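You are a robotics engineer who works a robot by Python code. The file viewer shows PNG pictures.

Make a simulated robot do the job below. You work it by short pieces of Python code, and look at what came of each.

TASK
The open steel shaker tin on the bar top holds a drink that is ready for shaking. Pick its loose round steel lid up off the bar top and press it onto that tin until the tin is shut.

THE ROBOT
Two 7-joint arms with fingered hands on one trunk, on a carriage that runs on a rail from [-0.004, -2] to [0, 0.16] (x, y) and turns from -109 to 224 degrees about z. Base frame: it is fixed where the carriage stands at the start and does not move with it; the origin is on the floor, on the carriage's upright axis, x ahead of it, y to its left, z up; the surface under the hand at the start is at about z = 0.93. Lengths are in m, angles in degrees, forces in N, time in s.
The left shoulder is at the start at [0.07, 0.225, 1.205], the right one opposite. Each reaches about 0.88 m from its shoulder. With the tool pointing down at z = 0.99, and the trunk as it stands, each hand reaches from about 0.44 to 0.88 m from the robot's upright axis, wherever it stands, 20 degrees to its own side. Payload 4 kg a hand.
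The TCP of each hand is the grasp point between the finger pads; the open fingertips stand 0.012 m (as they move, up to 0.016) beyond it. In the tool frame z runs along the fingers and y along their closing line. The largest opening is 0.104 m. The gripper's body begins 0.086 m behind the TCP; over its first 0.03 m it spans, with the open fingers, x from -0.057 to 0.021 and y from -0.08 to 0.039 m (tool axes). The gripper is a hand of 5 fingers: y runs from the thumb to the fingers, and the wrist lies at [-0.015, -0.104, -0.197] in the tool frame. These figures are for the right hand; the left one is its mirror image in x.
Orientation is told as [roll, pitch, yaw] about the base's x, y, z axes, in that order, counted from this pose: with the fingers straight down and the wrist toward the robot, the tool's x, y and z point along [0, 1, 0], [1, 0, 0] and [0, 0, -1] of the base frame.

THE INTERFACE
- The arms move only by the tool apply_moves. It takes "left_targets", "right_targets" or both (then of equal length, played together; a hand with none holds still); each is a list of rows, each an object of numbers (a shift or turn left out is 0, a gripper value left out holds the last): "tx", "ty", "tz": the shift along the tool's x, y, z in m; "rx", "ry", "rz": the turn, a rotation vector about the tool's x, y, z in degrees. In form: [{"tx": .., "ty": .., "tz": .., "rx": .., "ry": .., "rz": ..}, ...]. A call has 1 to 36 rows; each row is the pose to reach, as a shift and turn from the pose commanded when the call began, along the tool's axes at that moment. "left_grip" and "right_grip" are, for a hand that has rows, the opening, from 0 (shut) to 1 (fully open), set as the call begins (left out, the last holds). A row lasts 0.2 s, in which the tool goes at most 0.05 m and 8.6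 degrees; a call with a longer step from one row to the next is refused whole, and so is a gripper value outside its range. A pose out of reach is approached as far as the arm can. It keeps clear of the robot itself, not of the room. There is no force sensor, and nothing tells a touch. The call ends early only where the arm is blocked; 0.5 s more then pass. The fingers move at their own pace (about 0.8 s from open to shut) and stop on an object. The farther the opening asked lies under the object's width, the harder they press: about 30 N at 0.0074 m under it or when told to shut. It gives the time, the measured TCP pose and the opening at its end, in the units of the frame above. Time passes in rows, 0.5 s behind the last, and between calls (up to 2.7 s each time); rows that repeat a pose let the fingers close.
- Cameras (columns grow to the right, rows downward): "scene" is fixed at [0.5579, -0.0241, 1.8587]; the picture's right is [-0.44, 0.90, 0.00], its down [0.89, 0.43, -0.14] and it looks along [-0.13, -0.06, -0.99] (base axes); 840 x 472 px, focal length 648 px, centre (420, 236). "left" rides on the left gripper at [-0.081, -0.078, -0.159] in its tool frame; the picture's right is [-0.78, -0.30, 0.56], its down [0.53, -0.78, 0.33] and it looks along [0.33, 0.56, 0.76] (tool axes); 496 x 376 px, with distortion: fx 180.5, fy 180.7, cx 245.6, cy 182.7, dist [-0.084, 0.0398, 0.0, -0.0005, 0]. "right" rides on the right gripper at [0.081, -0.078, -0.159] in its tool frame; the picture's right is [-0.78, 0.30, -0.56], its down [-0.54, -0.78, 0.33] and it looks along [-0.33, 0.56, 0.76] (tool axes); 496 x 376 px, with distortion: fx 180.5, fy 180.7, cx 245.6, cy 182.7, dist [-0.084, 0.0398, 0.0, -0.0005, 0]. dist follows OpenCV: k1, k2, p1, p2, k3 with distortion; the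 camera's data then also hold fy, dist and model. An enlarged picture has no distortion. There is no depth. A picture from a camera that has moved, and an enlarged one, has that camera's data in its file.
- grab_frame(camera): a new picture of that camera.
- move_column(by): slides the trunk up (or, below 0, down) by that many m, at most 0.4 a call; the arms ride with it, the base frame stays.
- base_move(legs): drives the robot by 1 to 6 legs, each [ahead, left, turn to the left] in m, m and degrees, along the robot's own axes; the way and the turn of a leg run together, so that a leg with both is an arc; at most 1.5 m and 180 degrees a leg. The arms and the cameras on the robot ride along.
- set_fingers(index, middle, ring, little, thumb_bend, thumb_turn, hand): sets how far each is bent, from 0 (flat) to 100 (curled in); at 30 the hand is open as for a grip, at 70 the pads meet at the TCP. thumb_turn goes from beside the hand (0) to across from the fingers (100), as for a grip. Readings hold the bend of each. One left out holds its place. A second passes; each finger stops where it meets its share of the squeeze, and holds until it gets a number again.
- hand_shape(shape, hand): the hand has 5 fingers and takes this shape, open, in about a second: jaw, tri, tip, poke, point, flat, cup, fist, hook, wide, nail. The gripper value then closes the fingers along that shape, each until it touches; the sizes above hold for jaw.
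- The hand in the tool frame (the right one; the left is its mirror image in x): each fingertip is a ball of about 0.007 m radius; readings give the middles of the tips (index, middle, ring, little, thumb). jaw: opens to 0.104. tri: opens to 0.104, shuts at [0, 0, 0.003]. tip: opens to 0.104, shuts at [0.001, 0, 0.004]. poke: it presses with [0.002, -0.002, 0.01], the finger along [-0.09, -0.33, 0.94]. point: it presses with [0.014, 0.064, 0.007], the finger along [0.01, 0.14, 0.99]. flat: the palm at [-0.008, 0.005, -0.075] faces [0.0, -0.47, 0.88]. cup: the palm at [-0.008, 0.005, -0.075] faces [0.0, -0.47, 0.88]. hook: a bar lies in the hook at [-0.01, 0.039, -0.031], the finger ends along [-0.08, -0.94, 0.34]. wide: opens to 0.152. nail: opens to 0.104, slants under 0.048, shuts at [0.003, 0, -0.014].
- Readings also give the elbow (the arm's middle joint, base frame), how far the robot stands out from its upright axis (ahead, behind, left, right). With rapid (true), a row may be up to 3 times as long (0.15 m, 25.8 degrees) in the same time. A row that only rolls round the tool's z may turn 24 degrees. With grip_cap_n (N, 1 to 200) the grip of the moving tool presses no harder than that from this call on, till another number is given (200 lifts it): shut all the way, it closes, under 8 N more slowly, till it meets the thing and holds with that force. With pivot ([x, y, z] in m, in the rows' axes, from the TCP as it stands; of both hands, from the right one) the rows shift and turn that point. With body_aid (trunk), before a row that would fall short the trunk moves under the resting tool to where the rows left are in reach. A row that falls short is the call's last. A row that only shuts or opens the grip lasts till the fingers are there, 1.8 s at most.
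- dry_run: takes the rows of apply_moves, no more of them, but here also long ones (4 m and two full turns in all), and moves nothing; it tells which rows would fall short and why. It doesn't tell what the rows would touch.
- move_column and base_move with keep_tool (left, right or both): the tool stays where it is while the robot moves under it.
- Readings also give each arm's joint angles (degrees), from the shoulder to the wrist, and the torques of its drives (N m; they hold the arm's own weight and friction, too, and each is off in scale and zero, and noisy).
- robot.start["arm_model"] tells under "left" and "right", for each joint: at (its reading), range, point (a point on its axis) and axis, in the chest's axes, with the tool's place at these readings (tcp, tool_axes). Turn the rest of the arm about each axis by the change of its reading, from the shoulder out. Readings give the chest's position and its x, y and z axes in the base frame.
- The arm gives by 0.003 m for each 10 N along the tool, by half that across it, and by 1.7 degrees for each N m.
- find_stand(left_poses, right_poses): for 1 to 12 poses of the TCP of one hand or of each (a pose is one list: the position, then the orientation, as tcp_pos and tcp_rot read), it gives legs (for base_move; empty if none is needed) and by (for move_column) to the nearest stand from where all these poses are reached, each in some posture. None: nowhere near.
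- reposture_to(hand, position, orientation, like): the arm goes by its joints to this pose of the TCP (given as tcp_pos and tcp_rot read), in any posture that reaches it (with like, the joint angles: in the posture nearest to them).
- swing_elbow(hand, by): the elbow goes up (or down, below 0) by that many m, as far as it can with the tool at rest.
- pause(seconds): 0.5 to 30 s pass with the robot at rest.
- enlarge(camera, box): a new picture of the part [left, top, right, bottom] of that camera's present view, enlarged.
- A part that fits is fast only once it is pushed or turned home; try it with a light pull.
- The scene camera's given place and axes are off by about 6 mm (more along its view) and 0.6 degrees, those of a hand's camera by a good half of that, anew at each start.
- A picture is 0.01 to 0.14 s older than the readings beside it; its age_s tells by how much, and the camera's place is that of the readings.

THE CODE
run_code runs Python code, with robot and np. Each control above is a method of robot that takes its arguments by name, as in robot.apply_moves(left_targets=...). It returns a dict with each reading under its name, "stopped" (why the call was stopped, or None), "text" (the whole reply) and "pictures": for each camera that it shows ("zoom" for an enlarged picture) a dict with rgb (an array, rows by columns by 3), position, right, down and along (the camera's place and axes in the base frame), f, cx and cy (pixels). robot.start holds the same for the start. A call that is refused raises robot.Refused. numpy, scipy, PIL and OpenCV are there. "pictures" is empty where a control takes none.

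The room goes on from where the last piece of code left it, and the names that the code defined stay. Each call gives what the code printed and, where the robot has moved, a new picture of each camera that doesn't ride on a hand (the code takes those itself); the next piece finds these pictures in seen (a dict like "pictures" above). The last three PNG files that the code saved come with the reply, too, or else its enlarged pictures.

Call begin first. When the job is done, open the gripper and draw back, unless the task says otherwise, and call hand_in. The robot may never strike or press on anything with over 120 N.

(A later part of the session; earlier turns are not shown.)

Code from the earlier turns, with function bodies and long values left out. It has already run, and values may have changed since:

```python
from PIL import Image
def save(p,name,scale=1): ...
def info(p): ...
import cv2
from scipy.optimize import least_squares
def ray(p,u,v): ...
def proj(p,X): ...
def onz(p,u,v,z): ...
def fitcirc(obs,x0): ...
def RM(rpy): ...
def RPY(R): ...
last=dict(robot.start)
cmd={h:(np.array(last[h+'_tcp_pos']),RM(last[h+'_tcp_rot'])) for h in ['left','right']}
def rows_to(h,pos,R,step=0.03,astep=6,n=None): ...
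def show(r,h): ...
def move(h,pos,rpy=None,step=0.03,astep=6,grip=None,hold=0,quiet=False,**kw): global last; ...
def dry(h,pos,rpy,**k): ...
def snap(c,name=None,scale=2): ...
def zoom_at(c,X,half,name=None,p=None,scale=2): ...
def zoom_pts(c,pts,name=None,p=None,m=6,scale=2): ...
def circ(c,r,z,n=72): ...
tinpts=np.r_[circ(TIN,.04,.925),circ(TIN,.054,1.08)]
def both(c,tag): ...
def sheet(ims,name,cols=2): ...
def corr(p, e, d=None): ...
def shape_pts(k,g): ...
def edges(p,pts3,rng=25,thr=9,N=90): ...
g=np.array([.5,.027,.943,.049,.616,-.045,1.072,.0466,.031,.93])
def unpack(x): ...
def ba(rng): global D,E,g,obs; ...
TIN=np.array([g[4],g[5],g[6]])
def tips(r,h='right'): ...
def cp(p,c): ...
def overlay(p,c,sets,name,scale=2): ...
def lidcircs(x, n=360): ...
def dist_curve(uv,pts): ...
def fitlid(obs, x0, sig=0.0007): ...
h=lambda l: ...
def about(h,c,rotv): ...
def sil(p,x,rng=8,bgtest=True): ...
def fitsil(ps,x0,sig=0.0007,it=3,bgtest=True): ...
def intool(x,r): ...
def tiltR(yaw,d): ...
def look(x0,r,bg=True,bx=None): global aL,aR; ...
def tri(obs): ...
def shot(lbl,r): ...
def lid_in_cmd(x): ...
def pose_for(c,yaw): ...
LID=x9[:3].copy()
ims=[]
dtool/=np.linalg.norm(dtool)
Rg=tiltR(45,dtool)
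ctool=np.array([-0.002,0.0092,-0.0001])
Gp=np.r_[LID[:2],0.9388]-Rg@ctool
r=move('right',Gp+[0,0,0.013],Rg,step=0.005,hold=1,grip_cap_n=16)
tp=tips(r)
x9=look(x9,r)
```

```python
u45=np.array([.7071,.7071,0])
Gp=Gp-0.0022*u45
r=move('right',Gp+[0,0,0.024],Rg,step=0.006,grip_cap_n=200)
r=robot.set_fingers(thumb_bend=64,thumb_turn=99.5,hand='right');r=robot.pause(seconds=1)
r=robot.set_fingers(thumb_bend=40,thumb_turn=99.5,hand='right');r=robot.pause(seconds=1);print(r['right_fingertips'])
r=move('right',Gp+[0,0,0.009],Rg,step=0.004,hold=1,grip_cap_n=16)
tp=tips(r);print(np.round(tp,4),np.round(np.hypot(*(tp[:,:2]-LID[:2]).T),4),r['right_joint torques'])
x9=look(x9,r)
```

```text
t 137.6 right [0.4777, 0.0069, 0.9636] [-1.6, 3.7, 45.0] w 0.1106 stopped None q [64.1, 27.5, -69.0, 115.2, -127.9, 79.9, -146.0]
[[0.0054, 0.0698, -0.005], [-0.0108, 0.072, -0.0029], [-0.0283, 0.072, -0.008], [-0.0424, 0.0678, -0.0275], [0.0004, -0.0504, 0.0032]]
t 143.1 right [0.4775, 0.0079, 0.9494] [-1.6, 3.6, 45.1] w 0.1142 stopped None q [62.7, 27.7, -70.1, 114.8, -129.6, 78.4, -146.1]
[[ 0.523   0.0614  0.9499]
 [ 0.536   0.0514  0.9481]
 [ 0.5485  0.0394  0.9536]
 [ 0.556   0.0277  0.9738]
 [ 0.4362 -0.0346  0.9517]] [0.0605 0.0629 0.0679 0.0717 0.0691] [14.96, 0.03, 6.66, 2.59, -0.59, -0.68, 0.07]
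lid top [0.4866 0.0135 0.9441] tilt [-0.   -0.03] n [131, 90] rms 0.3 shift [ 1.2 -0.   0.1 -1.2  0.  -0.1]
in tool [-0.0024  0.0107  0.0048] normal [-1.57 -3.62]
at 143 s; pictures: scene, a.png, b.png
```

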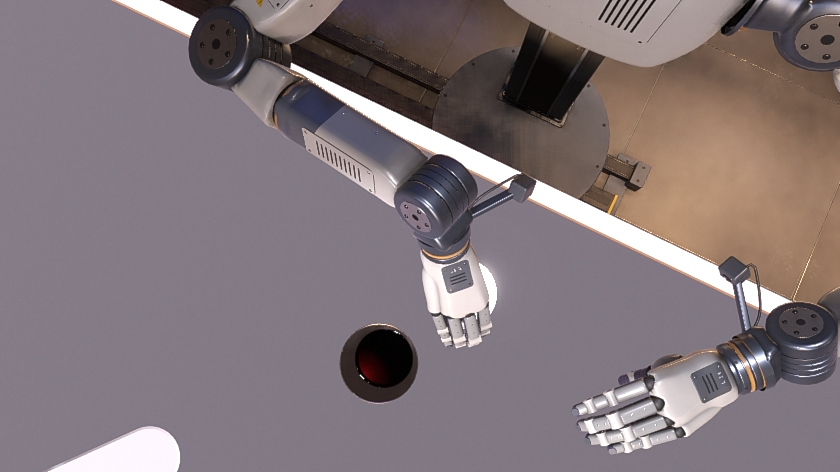

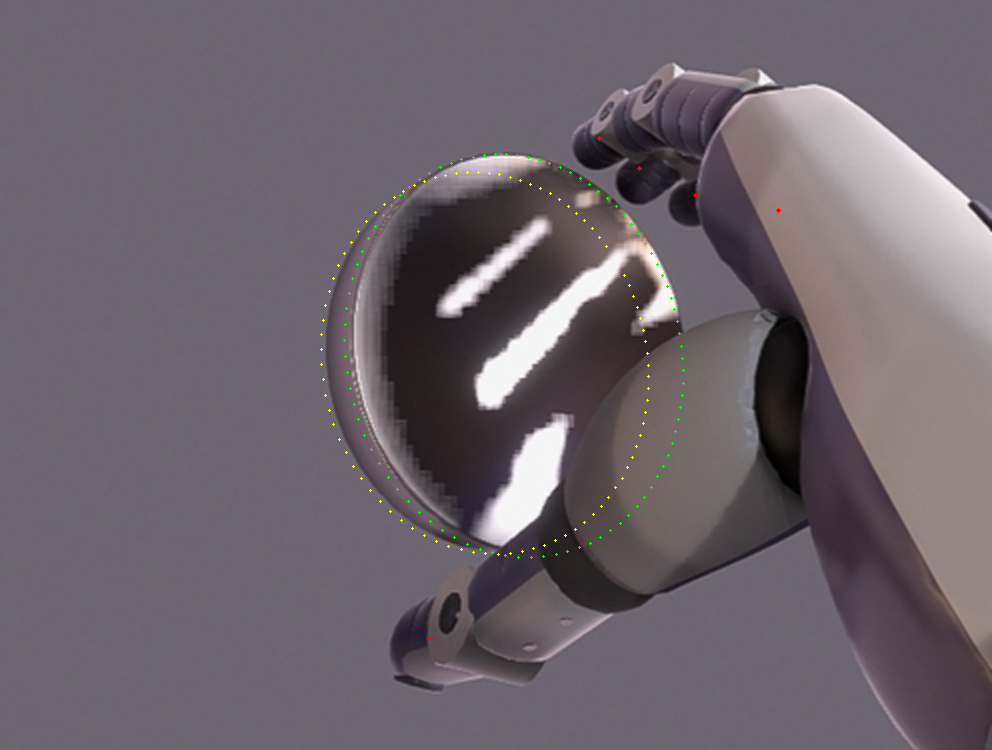

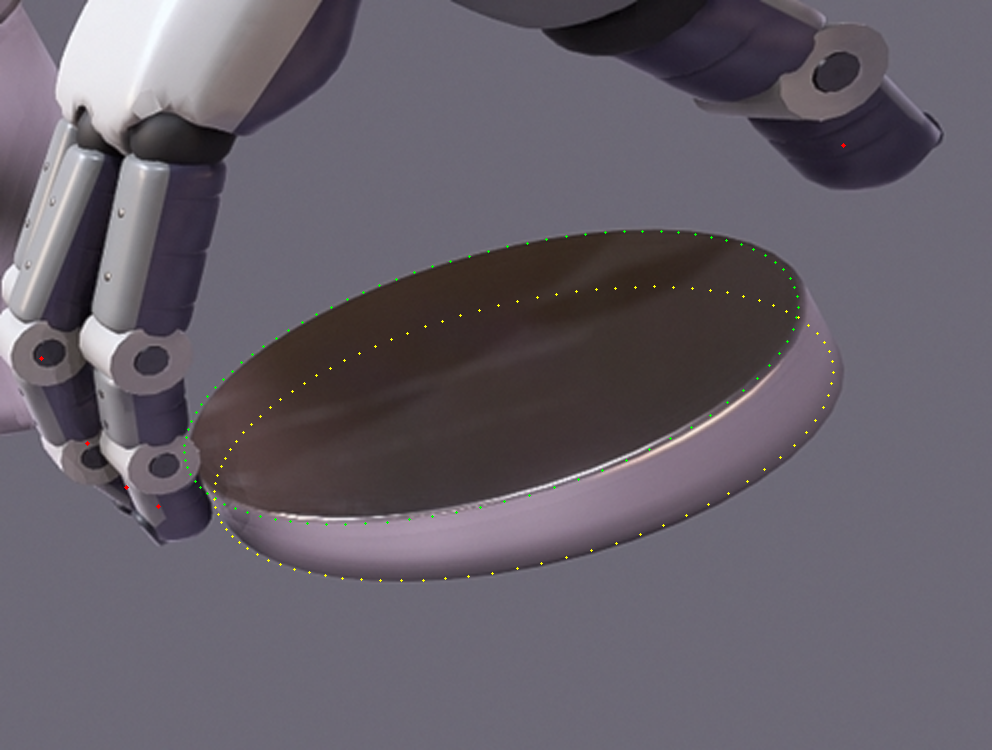

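```python
Gp=Gp+0.001*u45-[0,0,0.0004]
r=move('right',Gp,Rg,step=0.003,hold=1);print(r['right_fingertips'],r['right_joint torques'])
r=robot.set_fingers(thumb_bend=66,thumb_turn=99.5,hand='right');print(r['right_fingertips'],r['right_bend'],r['right_joint torques'])
r=robot.pause(seconds=2);print(r['right_fingertips'],r['right_bend'],r['right_joint torques'])
x10=look(x9,r)
```

```text
t 144.1 right [0.4763, 0.008, 0.9383] [-1.5, 3.7, 45.0] w 0.1142 stopped None q [61.9, 27.8, -70.8, 114.5, -130.7, 77.4, -146.1]
[[0.0054, 0.0698, -0.005], [-0.0108, 0.072, -0.0029], [-0.0283, 0.072, -0.008], [-0.0424, 0.0678, -0.0275], [-0.0007, -0.0593, 0.0014]] [14.66, 0.49, 6.73, 2.97, -0.6, -0.57, 0.14]
[[0.0054, 0.0727, -0.0062], [-0.0112, 0.0726, -0.0025], [-0.0283, 0.072, -0.008], [-0.0424, 0.0678, -0.0275], [-0.0039, -0.0386, 0.0054]] [22.0, 23.0, 22.0, 15.0, 32.0, 100.0] [14.85, -0.4, 5.97, 2.39, -0.59, -0.55, 0.04]
[[0.0061, 0.0715, -0.0053], [-0.0113, 0.0709, -0.0026], [-0.0283, 0.072, -0.008], [-0.0424, 0.0678, -0.0275], [-0.0039, -0.0371, 0.005]] [22.0, 23.0, 22.0, 15.0, 32.0, 100.0] [14.01, 0.54, 5.62, 2.7, -0.46, -0.42, 0.02]
lid top [0.4908 0.0173 0.9441] tilt [-0.3   0.13] n [108, 73] rms 0.29 shift [ 0.9  0.   0.  -0.9 -0.  -0. ]
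in tool [-0.0035  0.0141 -0.0046] normal [-1.48 -3.79]
at 147 s; pictures: scene, a.png, b.png
```

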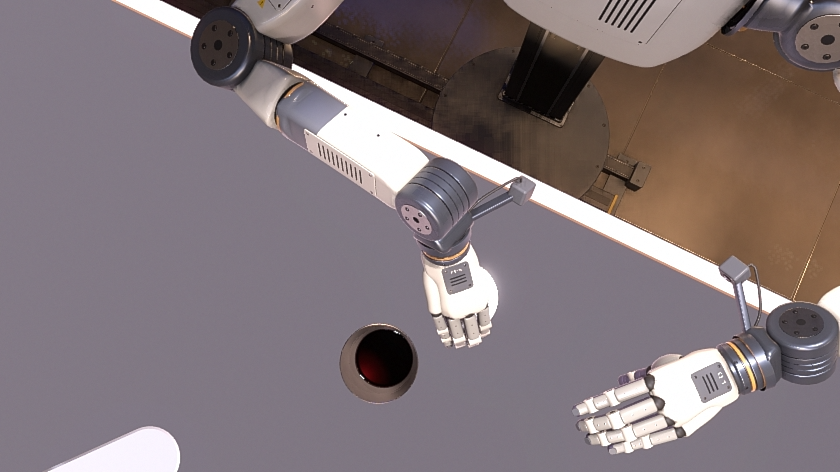

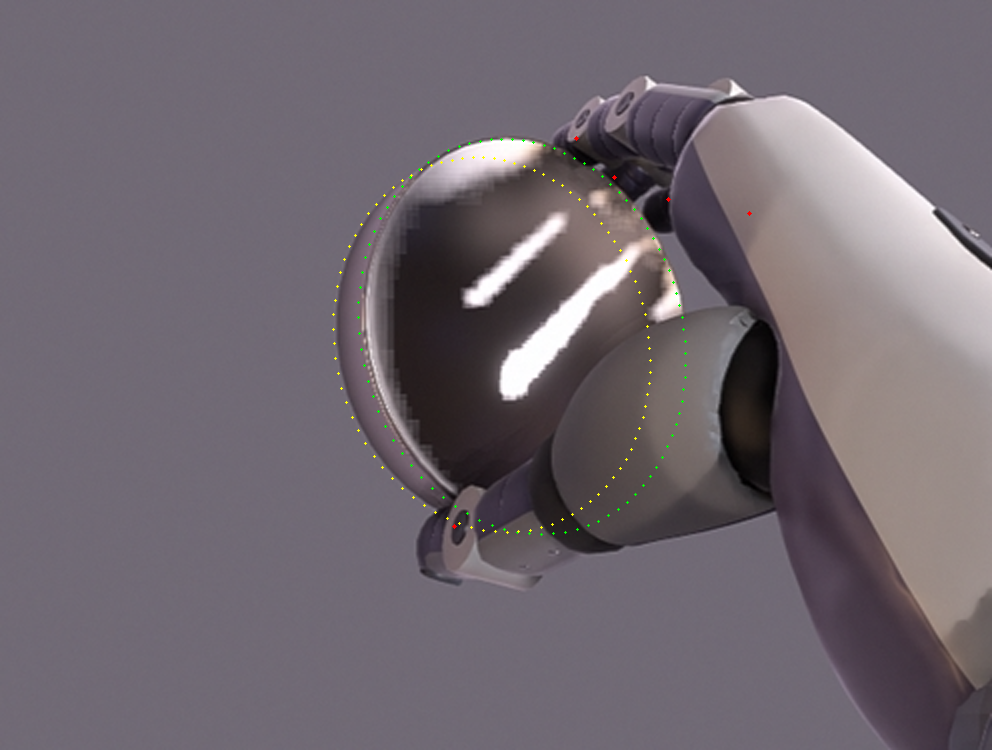

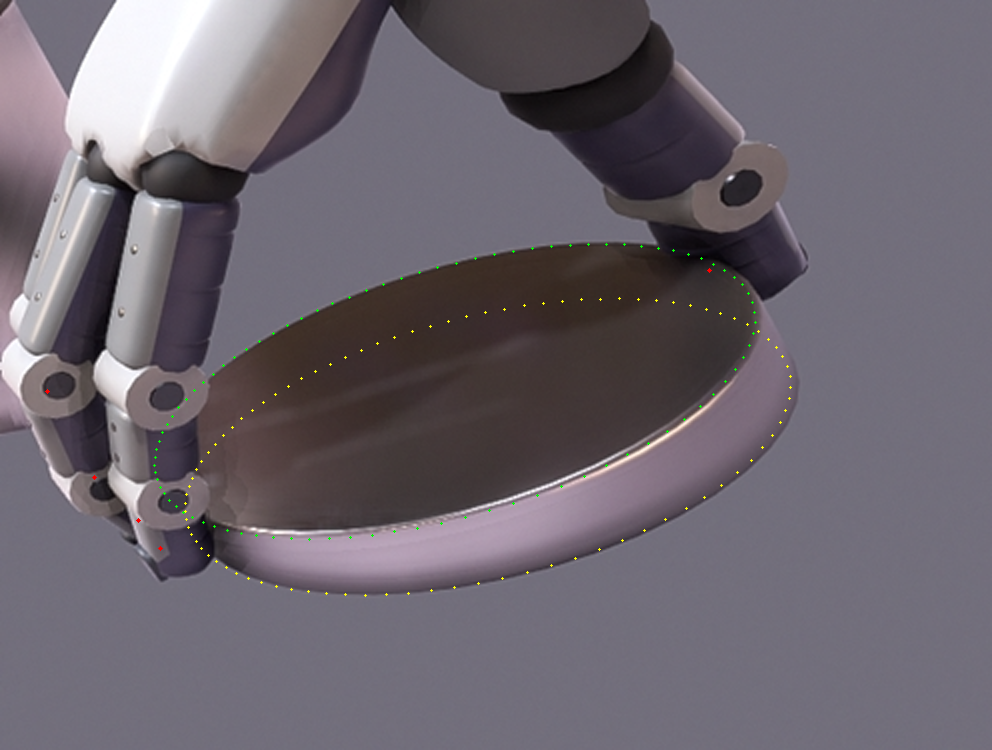

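```python
r=move('right',cmd['right'][0]+[0,0,0.006],step=0.003,hold=2);print(r['right_fingertips'],r['right_joint torques'])
x11=look(x10+[0,0,.006,0,0],r)
r=robot.pause(seconds=5);print(r['right_fingertips'])
x11=look(x11,r)
rows=[dict(tz=t) for t in [-0.012,0,-0.012,0,0,0]]
r=robot.apply_moves(right_targets=rows);print(r['right_fingertips'])
x11=look(x11,r)
```

```text
t 148.6 right [0.4775, 0.008, 0.9436] [-1.6, 3.9, 45.1] w 0.0957 stopped None q [61.8, 27.4, -69.7, 114.5, -130.3, 78.6, -146.6]
[[0.005, 0.0734, -0.0048], [-0.0112, 0.0717, -0.003], [-0.0283, 0.072, -0.008], [-0.0424, 0.0678, -0.0275], [-0.006, -0.0356, 0.0063]] [15.64, -0.86, 6.98, 2.91, -0.58, -0.65, 0.1]
lid top [0.4913 0.017  0.9477] tilt [-1.39 -1.46] n [102, 70] rms 0.3 shift [ 0.2 -0.1 -0.  -0.2  0.1  0. ]
in tool [-0.0036  0.0158 -0.0051] normal [ 0.41 -3.94]
[[0.005, 0.0734, -0.0048], [-0.0112, 0.0717, -0.003], [-0.0283, 0.072, -0.008], [-0.0424, 0.0678, -0.0275], [-0.006, -0.0356, 0.0063]]
lid top [0.4913 0.0171 0.9474] tilt [-1.32 -1.61] n [101, 70] rms 0.27 shift [ 0.2 -0.2 -0.  -0.2  0.2  0. ]
in tool [-0.0035  0.0159 -0.0048] normal [ 0.47 -4.1 ]
[[0.005, 0.0734, -0.0048], [-0.0112, 0.0717, -0.003], [-0.0283, 0.072, -0.008], [-0.0424, 0.0678, -0.0275], [-0.006, -0.0356, 0.0063]]
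lid top [0.4923 0.0163 0.9486] tilt [-1.27 -1.89] n [106, 71] rms 0.4 shift [ 0.8  0.4  0.3 -0.8 -0.4 -0.3]
in tool [-0.004   0.0166 -0.0041] normal [ 0.63 -4.33]
at 155 s; pictures: scene, a.png, b.png
```

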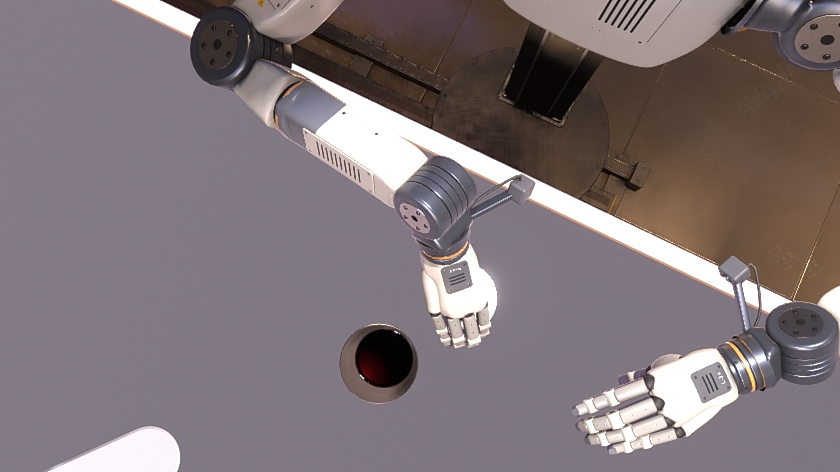

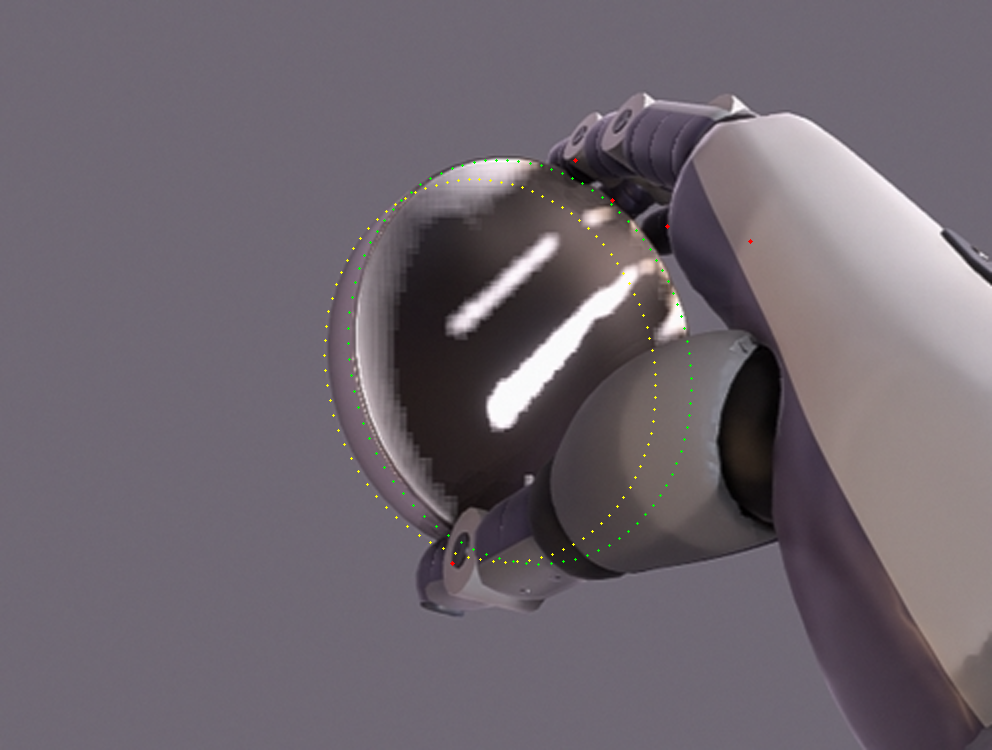

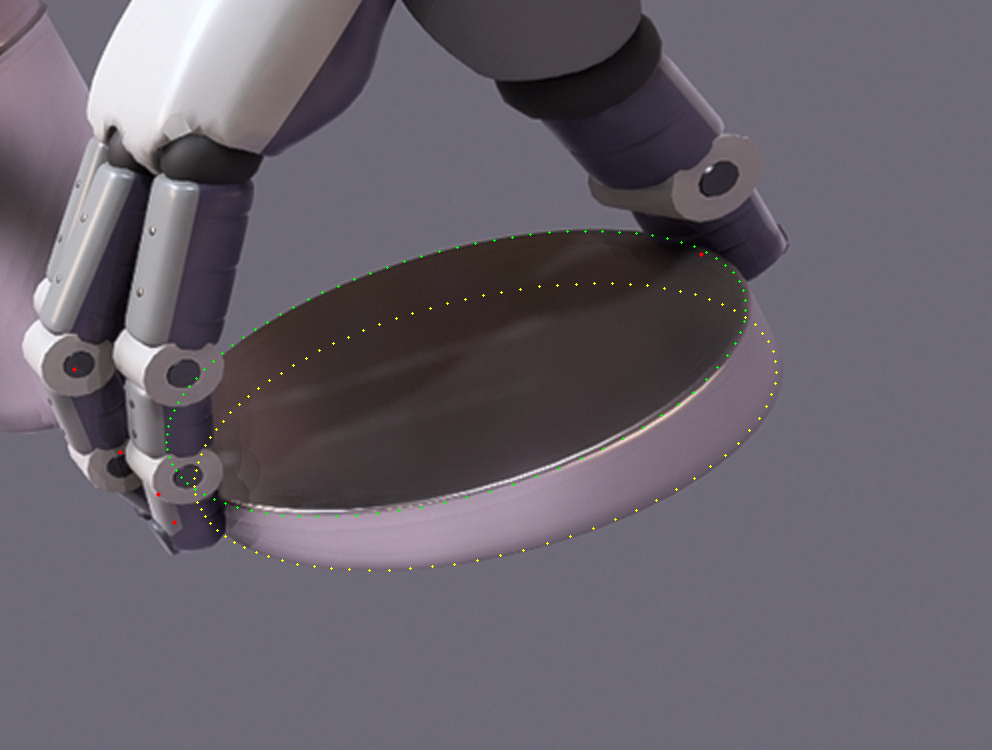

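```python
r=move('right',cmd['right'][0]+[0,0,0.168],step=0.018);print(r['right_fingertips'])
x12=look(x11+[0,0,.168,0,0],r,bg=False)
```

```text
t 157.4 right [0.4783, 0.0075, 1.1124] [-1.6, 3.9, 45.1] w 0.0957 stopped None q [79.7, 23.1, -58.9, 112.4, -111.3, 93.2, -145.0]
[[0.005, 0.0734, -0.0048], [-0.0112, 0.0717, -0.003], [-0.0283, 0.072, -0.008], [-0.0424, 0.0678, -0.0275], [-0.006, -0.0356, 0.0063]]
lid top [0.4914 0.017  1.1162] tilt [-1.89 -1.68] n [136, 102] rms 0.47 shift [ 0.5 -0.1  0.  -0.5  0.1 -0. ]
in tool [-0.0027  0.0156 -0.0048] normal [ 0.93 -3.74]
at 157 s; pictures: scene, a.png, b.png
```

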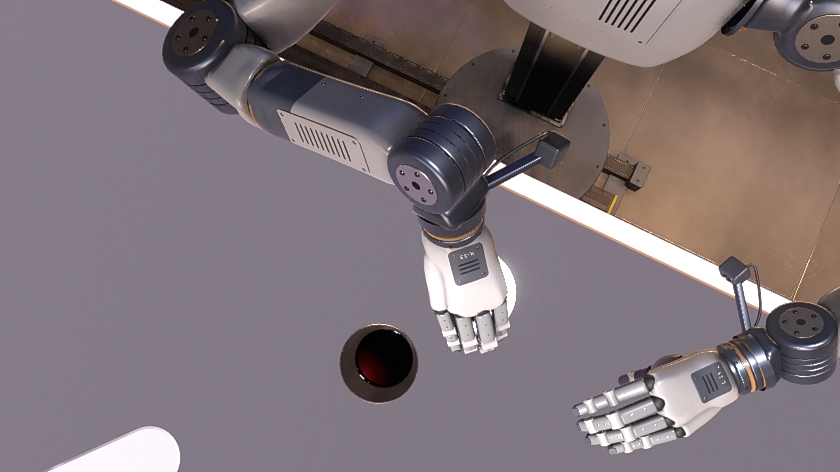

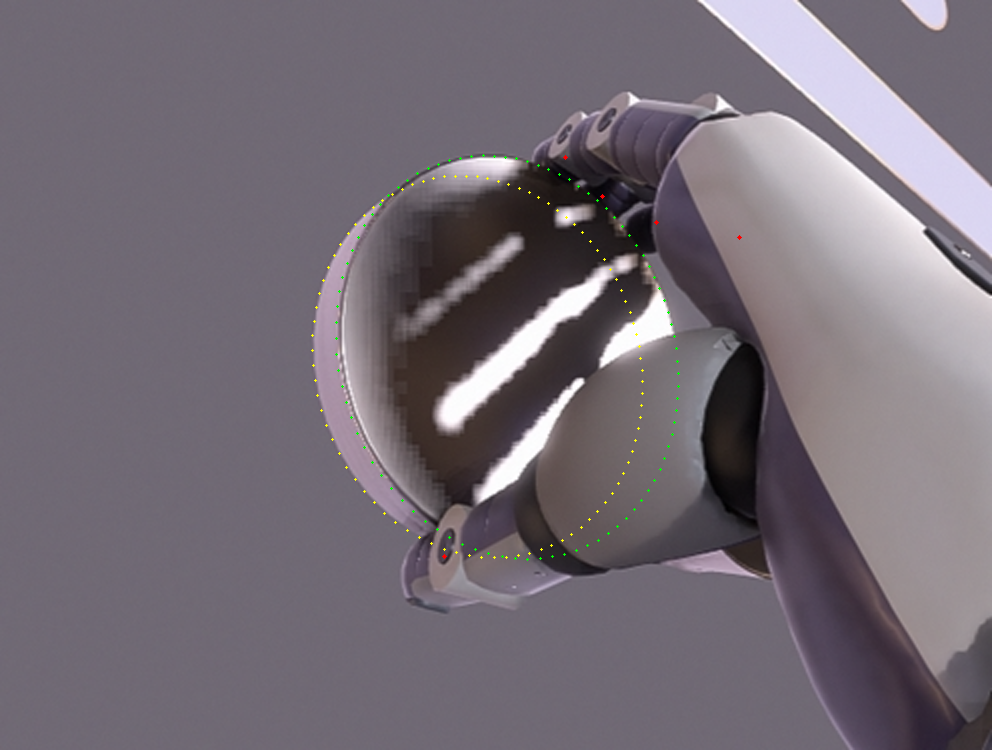

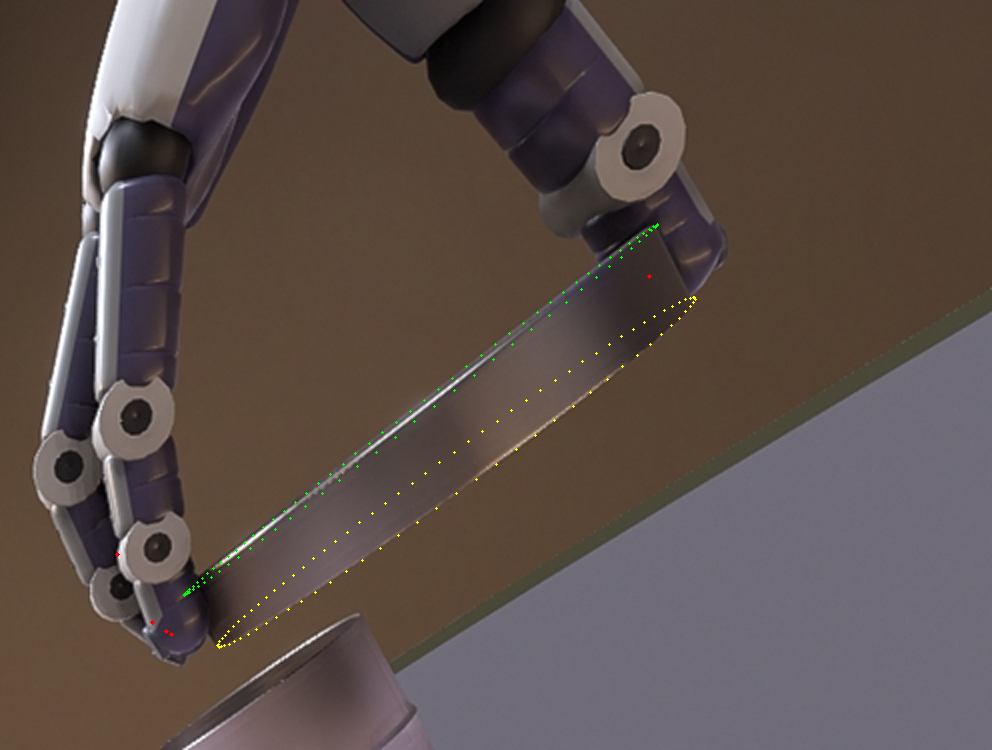

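```python
def move2(tl,tr,step=0.02,astep=4,hold=0):
    global last
    n=max(len(rows_to('left',*tl,step,astep)),len(rows_to('right',*tr,step,astep)))
    L=rows_to('left',*tl,n=n);Rr=rows_to('right',*tr,n=n)
    r=robot.apply_moves(left_targets=L+[L[-1]]*hold,right_targets=Rr+[Rr[-1]]*hold);last=r
    if r['stopped']:
        print('STOPPED',r['text'][:500])
        for h in cmd: cmd[h]=(np.array(r[h+'_tcp_pos']),RM(r[h+'_tcp_rot']))
    else: cmd['left']=(np.array(tl[0],float),tl[1]);cmd['right']=(np.array(tr[0],float),tr[1])
    show(r,'left');show(r,'right');return r
cL,nL=lid_in_cmd(x12);print(cL,nL)
tgt=np.array([TIN[0],TIN[1],1.110])
r=move2(([0.595,0.17,1.035],RM([0,-45,-41])),pose_for(tgt,35),hold=1)
print(r['right_fingertips'],r['left_elbow'])
x13=look(np.r_[tgt,0,0],r,bg=False,bx=np.r_[circ(TIN,.07,1.04),circ(TIN,.07,1.12)])
tL=zoom_pts('left',tinpts);tR=zoom_pts('right',np.r_[tinpts,circ(TIN,.055,1.112)])
overlay(tR,'right',[(shape_pts('tin',g)[::2],(0,255,0))],'c.png')
```

```text
[-0.00382939  0.01646896 -0.00435963] [ 0.01412702 -0.06724184 -0.99763669]
t 159.7 left [0.5932, 0.1698, 1.0363] [-0.5, -45.0, -40.9] w 0.1034 stopped None q [40.6, 62.5, -49.3, 112.5, 66.9, -11.2, 2.5]
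t 159.7 right [0.5974, -0.0488, 1.1062] [0.7, 3.7, 35.0] w 0.0956 stopped None q [79.0, 25.4, -57.1, 92.6, -113.7, 87.6, -156.2]
[[0.005, 0.0734, -0.0048], [-0.0112, 0.0717, -0.003], [-0.0283, 0.072, -0.008], [-0.0424, 0.0678, -0.0275], [-0.006, -0.0356, 0.0063]] [0.1932, 0.5202, 1.0907]
lid top [ 0.6109 -0.0424  1.1117] tilt [ 0.34 -2.17] n [131, 94] rms 0.59 shift [ 0.2 -0.1  0.8 -0.2  0.1 -0.8]
in tool [-0.0024  0.0143 -0.0065] normal [ 1.67 -5.66]
at 160 s; pictures: scene, a.png, b.png, c.png
```

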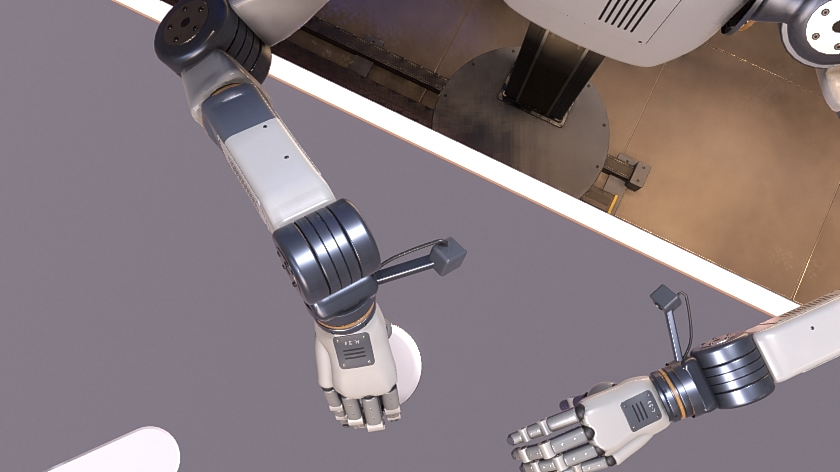

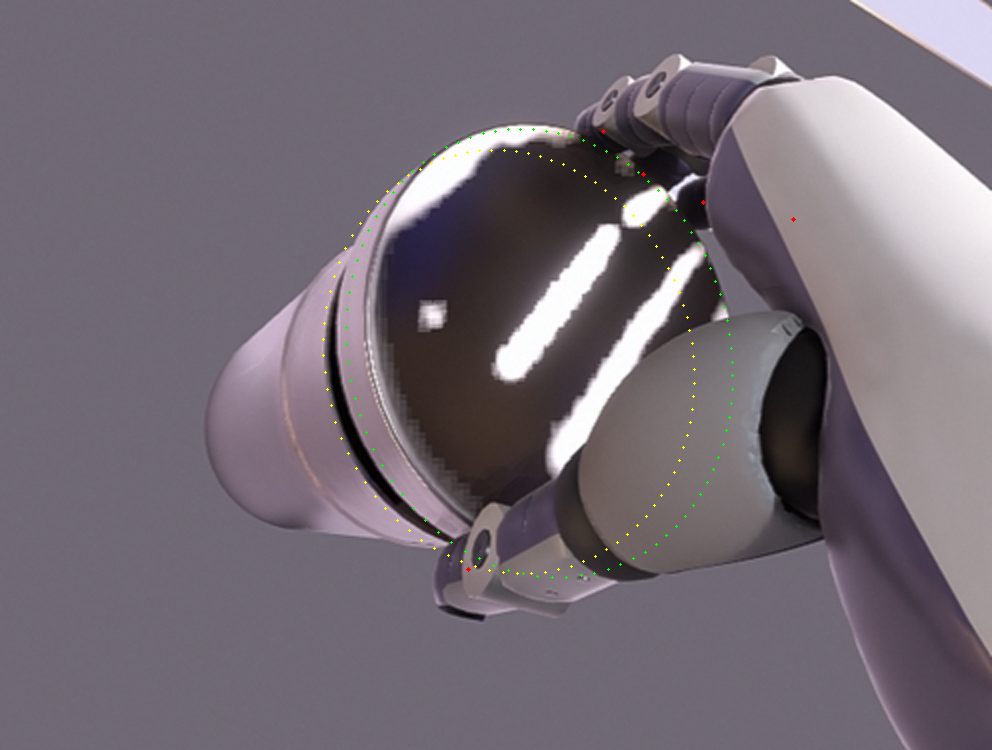

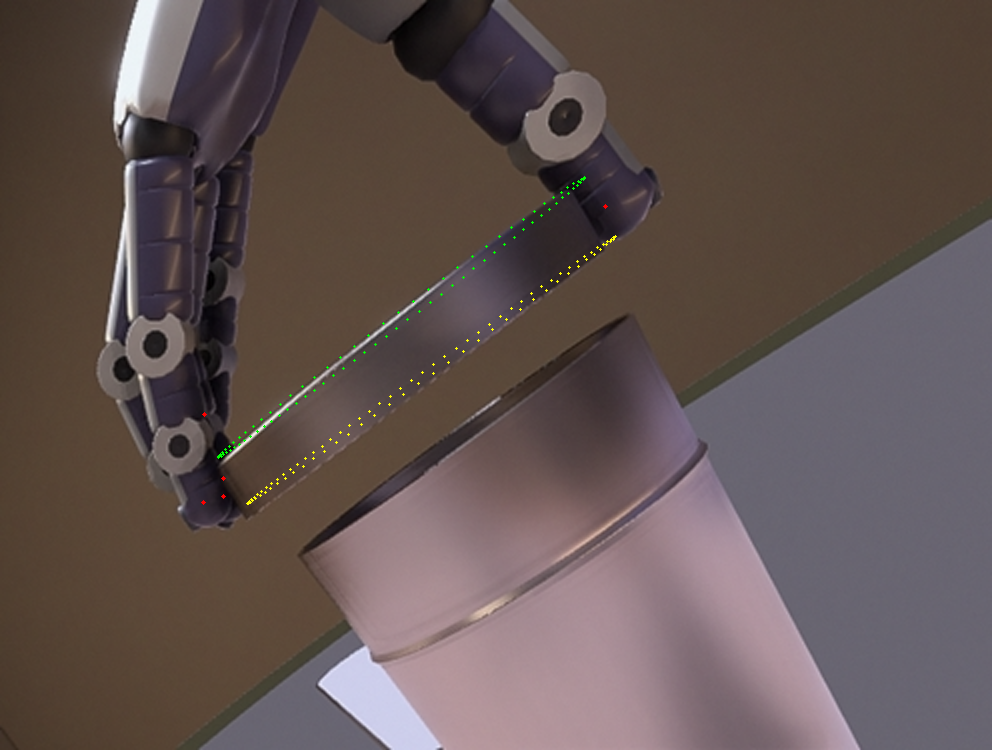

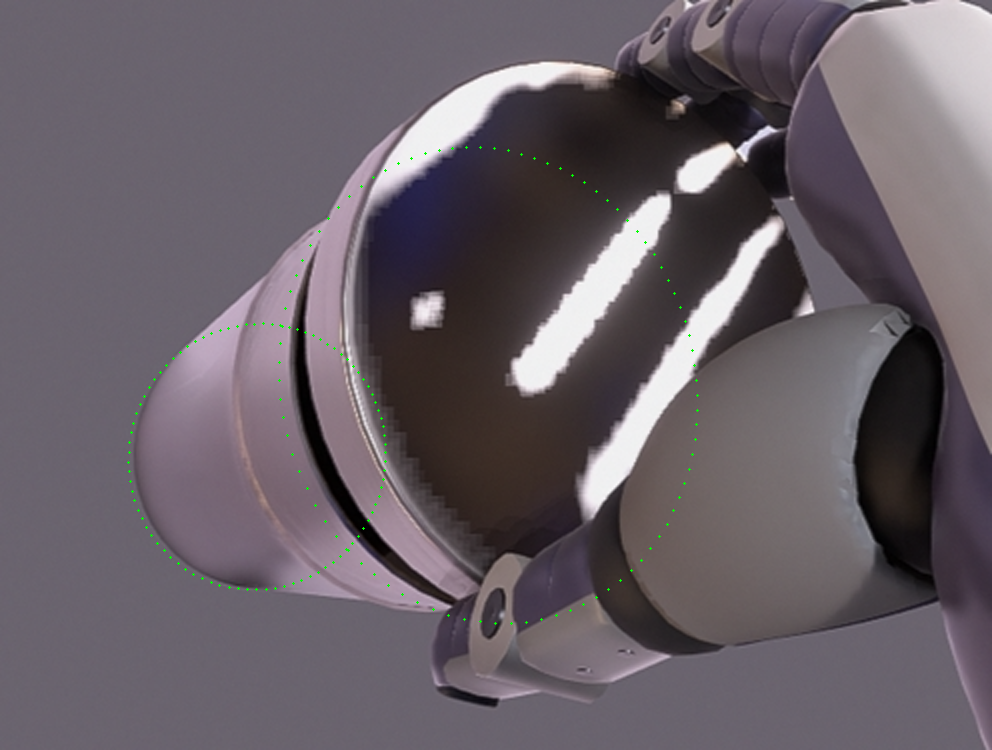

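```python
def rect(p,c,centre,w=0.14,hh=0.10,ppm=7000):
    # picture resampled on the upright plane through centre that faces the camera
    q=cp(p,c);d=np.array(centre)-q['position'];d[2]=0;d/=np.linalg.norm(d);rt=np.array([d[1],-d[0],0])
    U,Vv=np.meshgrid((np.arange(int(w*ppm))-w*ppm/2)/ppm,-(np.arange(int(hh*ppm))-hh*ppm/2)/ppm)
    X=np.array(centre)+U[...,None]*rt+Vv[...,None]*np.array([0,0,1.])
    uv=proj(q,X.reshape(-1,3)).reshape(U.shape+(2,)).astype(np.float32)-0.5
    im=cv2.remap(p['rgb'],uv[...,0],uv[...,1],cv2.INTER_CUBIC)
    return im,rt,d
def side(name,gam=0.6):
    c=np.array([TIN[0],TIN[1],1.08])
    p=zoom_pts('left',np.r_[circ(TIN,.06,1.04),circ(TIN,.06,1.116)],m=1)
    im,rt,d=rect(p,'left',c)
    im=(255*(im/255.)**gam).astype(np.uint8)
    for k in range(-7,8):
        cv2.line(im,(490+70*k,0),(490+70*k,12),(0,255,0),1)
    for k in range(-5,6):
        cv2.line(im,(0,350+70*k),(12,350+70*k),(0,255,0),1)
    Image.fromarray(im).save(name);return p,im,rt,d
pS,imS,rt,dd=side('a.png');print(rt,dd,cp(pS,'left')['position'])
overlay(tL,'left',[(shape_pts('tin',g)[::2],(0,255,0))],'b.png')
```

```text
[-0.79320089 -0.60896006  0.        ] [ 0.60896006 -0.79320089  0.        ] [0.41299861 0.2161062  1.09651757]
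at 160 s; pictures: a.png, b.png
```

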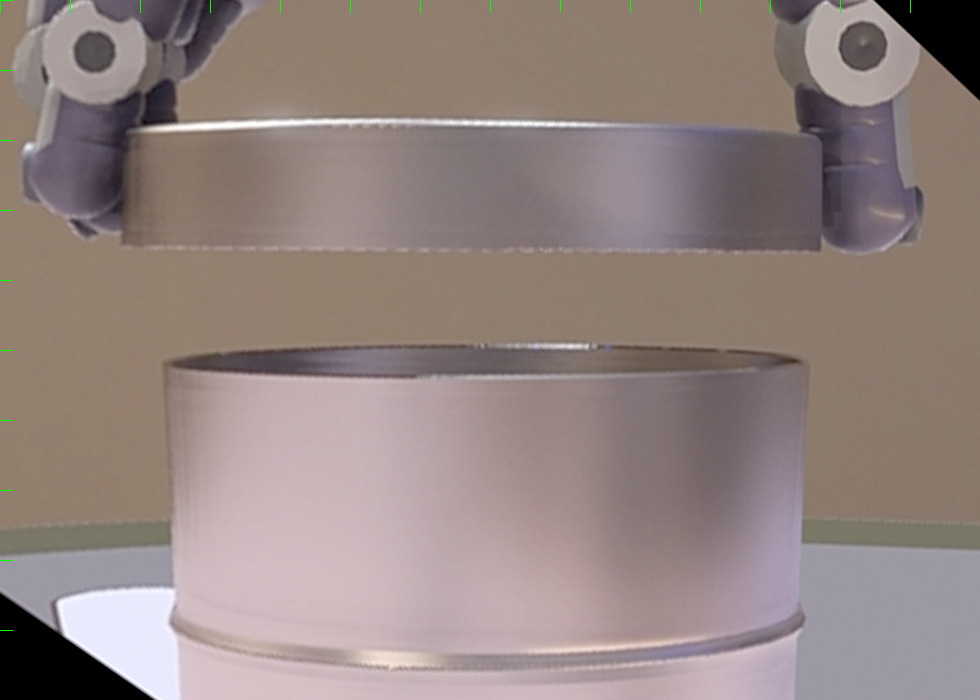

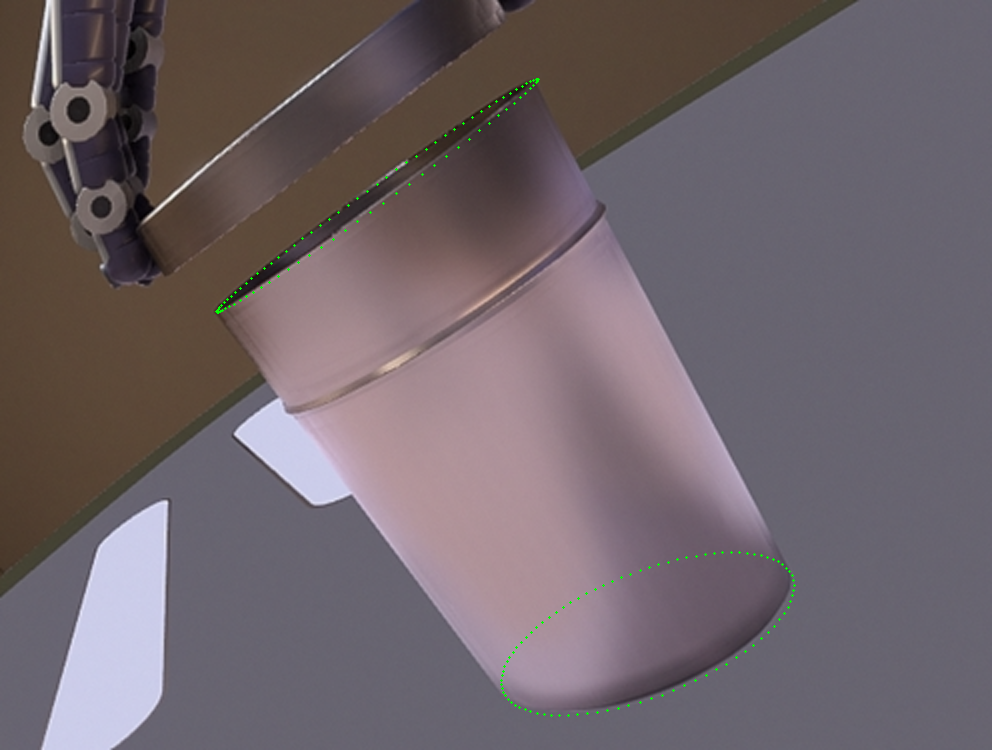

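```python
def bgfilter(p,o,bgc,tol=12):
    im=p['rgb'].astype(float);H,W=im.shape[:2];keep=[]
    for q in o:
        c=[im[int(np.clip(q[1]+k*q[3],0,H-1)),int(np.clip(q[0]+k*q[2],0,W-1))] for k in(3,5,7)]
        keep.append(np.abs(np.array(c)-bgc).max()<tol)
    return o[np.array(keep)]
def rel(p,c,xl,name,lat=None):
    q0=cp(p,c);bgc=np.median(p['rgb'][:,:10].reshape(-1,3),0)
    y=np.r_[xl[:2],0,0,0]
    def pj(s): q=dict(q0);q['position']=q0['position']+s;return q
    tp=shape_pts('tin',g)
    for it in range(3):
        q=pj(y[2:]);S=np.r_[lidcircs(np.r_[y[:2],xl[2:]],240)]
        oL=bgfilter(p,edges(q,S,8,N=200),bgc);oT=bgfilter(p,edges(q,tp,8,N=200),bgc)
        hull=lambda P:cv2.convexHull(proj(q,P).astype(np.float32))
        hT,hL=hull(tp),hull(S)
        oL=np.array([o for o in oL if cv2.pointPolygonTest(hT,(float(o[0]),float(o[1])),True)<-5])
        oT=np.array([o for o in oT if cv2.pointPolygonTest(hL,(float(o[0]),float(o[1])),True)<-5])
        def res(y):
            q=pj(y[2:]);S=np.r_[lidcircs(np.r_[y[:2],xl[2:]],240)];r=[]
            for o,P in[(oL,S),(oT,tp)]:
                e=(o[:,:2]*o[:,2:]).sum(1)-(o[:,2:]@proj(q,P).T).max(1)
                r.append(np.sign(e)*np.sqrt(np.log1p((2*e)**2))*0.5)
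            r.append(y[2:]/0.001)
            if lat is not None: r.append([((y[:2]-TIN[:2])@lat[0][:2]-lat[1])/0.00005])
            return np.concatenate(r)
        s=least_squares(res,y,x_scale=1e-3);y=s.x
    d=y[:2]-TIN[:2]
    print('lid-tin mm',np.round(d*1000,2),'along rt',round(d@rt[:2]*1000,2),'along dd',round(d@dd[:2]*1000,2),'camshift',np.round(y[2:]*1000,1),len(oL),len(oT),round(s.fun.std(),2))
    im=cv2.resize(p['rgb'],None,fx=2,fy=2,interpolation=cv2.INTER_CUBIC);q=pj(y[2:])
    for P,col in[(np.r_[lidcircs(np.r_[y[:2],xl[2:]],90)],(255,255,0)),(tp[::2],(0,255,0))]:
        for u,v in proj(q,P): cv2.circle(im,(int(u*2),int(v*2)),1,col,-1)
    for o in np.r_[oL,oT]: cv2.circle(im,(int(o[0]*2),int(o[1]*2)),1,(255,0,0),-1)
    Image.fromarray(im).save(name);return d
xl=np.r_[TIN[:2]-0.00186*rt[:2],1.1094,0,0]
rel(tR,'right',xl,'a.png');rel(tR,'right',xl,'a.png',(rt,-0.00186))
a=zoom_pts('scene',np.r_[circ(TIN,.055,1.11)],m=2)
overlay(a,'scene',[(np.r_[lidcircs(xl,90)],(255,255,0)),(circ(TIN,g[7],TIN[2]),(0,255,0))],'b.png',1)
```

```text
lid-tin mm [1.63 1.07] along rt -1.94 along dd 0.15 camshift [-1.1 -0.1 -1.4] 50 82 0.47
lid-tin mm [1.57 1.01] along rt -1.86 along dd 0.15 camshift [-1.1 -0.1 -1.4] 51 82 0.47
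at 160 s; pictures: a.png, b.png
```

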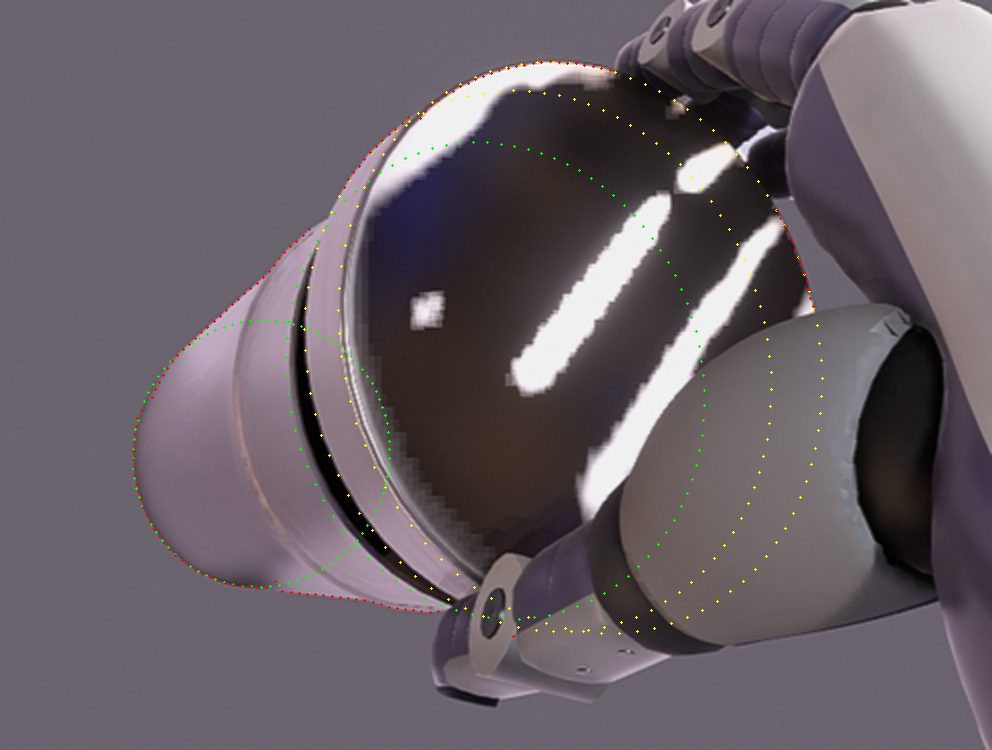

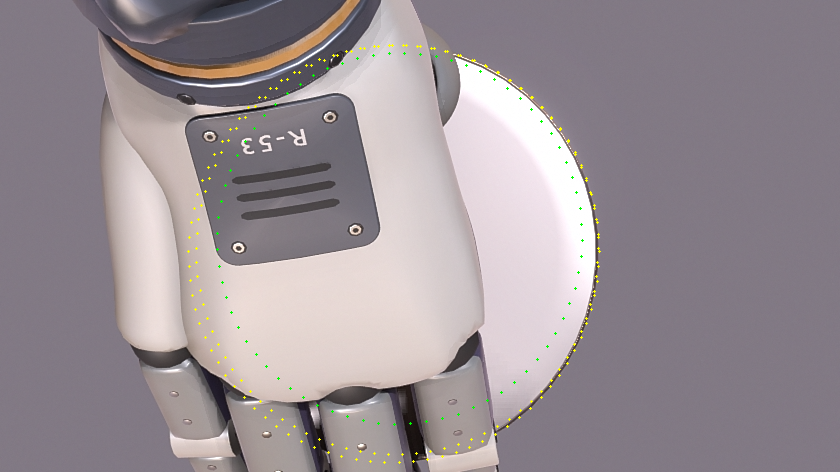

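```python
cen=np.r_[TIN[:2]+[0.0016,0.00105],1.1094]
pp,RR=about('right',cen,np.radians(-0.5*dd-0.3*rt))
r=move('right',pp+[-0.0016,-0.00105,-0.0135],RR,step=0.005,hold=1);print(r['right_fingertips'],r['right_joint torques'])
pS,imS,rt,dd=side('c.png')
tR=zoom_pts('right',np.r_[tinpts,circ(TIN,.055,1.10)])
rel(tR,'right',np.r_[TIN[:2],1.0959,0,0],'a.png')
```

```text
t 160.6 right [0.5964, -0.05, 1.094] [0.8, 4.2, 34.9] w 0.0956 stopped None q [77.8, 26.0, -57.7, 93.2, -114.1, 86.8, -156.1]
[[0.005, 0.0734, -0.0048], [-0.0112, 0.0717, -0.003], [-0.0283, 0.072, -0.008], [-0.0424, 0.0678, -0.0275], [-0.006, -0.0356, 0.0063]] [18.78, 0.14, 7.36, 1.86, -0.43, -0.77, 0.07]
lid-tin mm [-0.11 -1.15] along rt 0.79 along dd 0.84 camshift [ 0.1 -0.1 -1.5] 48 74 0.4
at 161 s; pictures: scene, c.png, a.png
```

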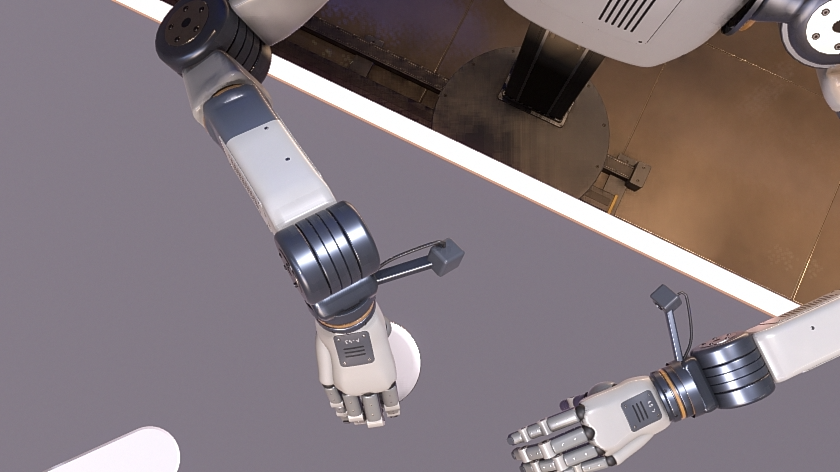

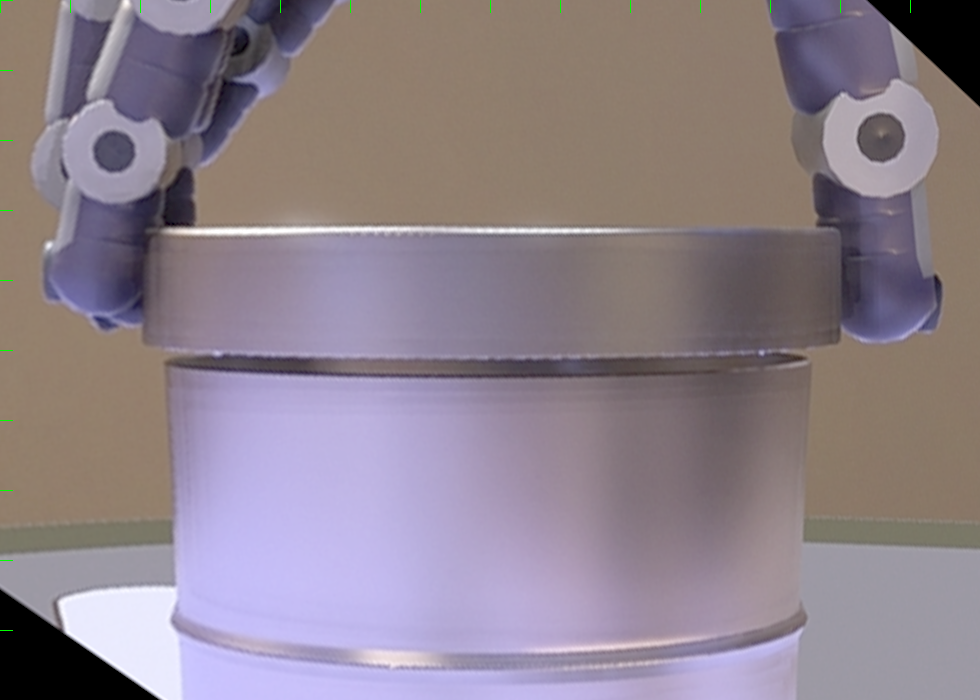

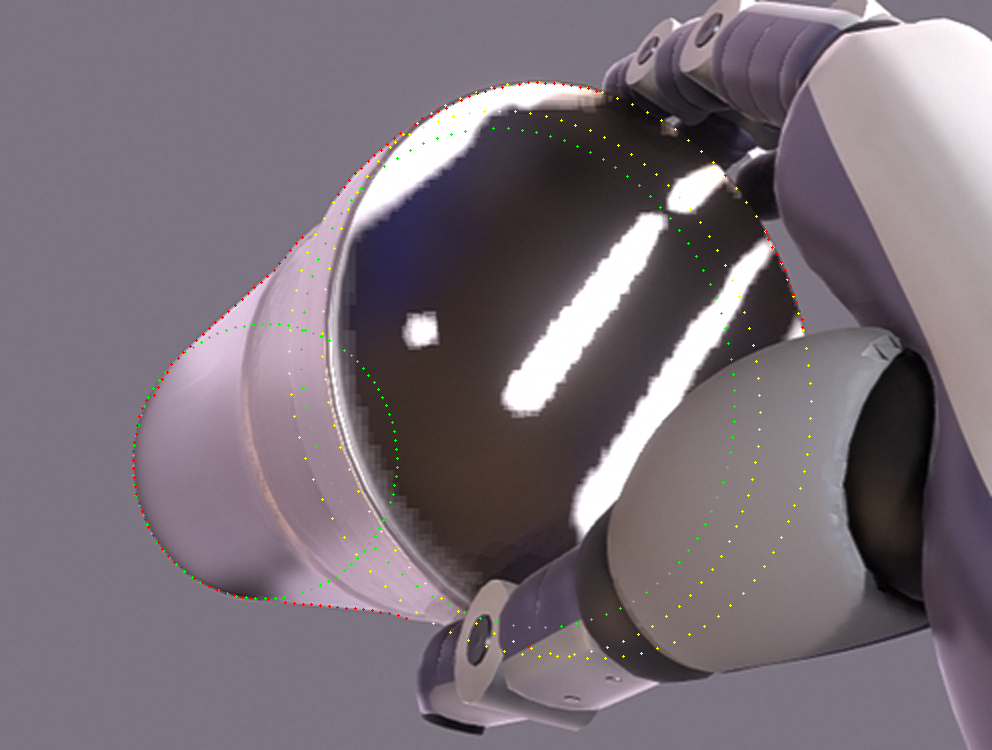

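```python
p0=cmd['right'][0]+[0,0.0008,0]
rows=rows_to('right',p0+[0,0,-0.0005],cmd['right'][1],n=1)+[rows_to('right',p0+[0,0,-dz],cmd['right'][1],n=1)[0] for dz in [0.002,0.0045,0.007,0.007]]
r=robot.apply_moves(right_targets=rows);last=r;show(r,'right');cmd['right']=(p0+[0,0,-0.007],cmd['right'][1])
print(r['right_fingertips'],r['right_joint torques'])
pS,imS,rt,dd=side('c.png')
tR=zoom_pts('right',np.r_[tinpts,circ(TIN,.055,1.10)])
rel(tR,'right',np.r_[TIN[:2],1.0885,0,0],'a.png')
```

```text
t 161.6 right [0.5965, -0.049, 1.0862] [0.8, 4.2, 34.9] w 0.0956 stopped None q [77.2, 26.1, -58.1, 93.5, -114.5, 86.2, -156.0]
[[0.005, 0.0734, -0.0048], [-0.0112, 0.0717, -0.003], [-0.0283, 0.072, -0.008], [-0.0424, 0.0678, -0.0275], [-0.006, -0.0356, 0.0063]] [18.66, 0.35, 7.36, 2.2, -0.49, -0.78, 0.17]
lid-tin mm [1.88 0.19] along rt -1.6 along dd 1.0 camshift [ 0.1  1.1 -0.7] 56 73 0.42
at 162 s; pictures: scene, c.png, a.png
```

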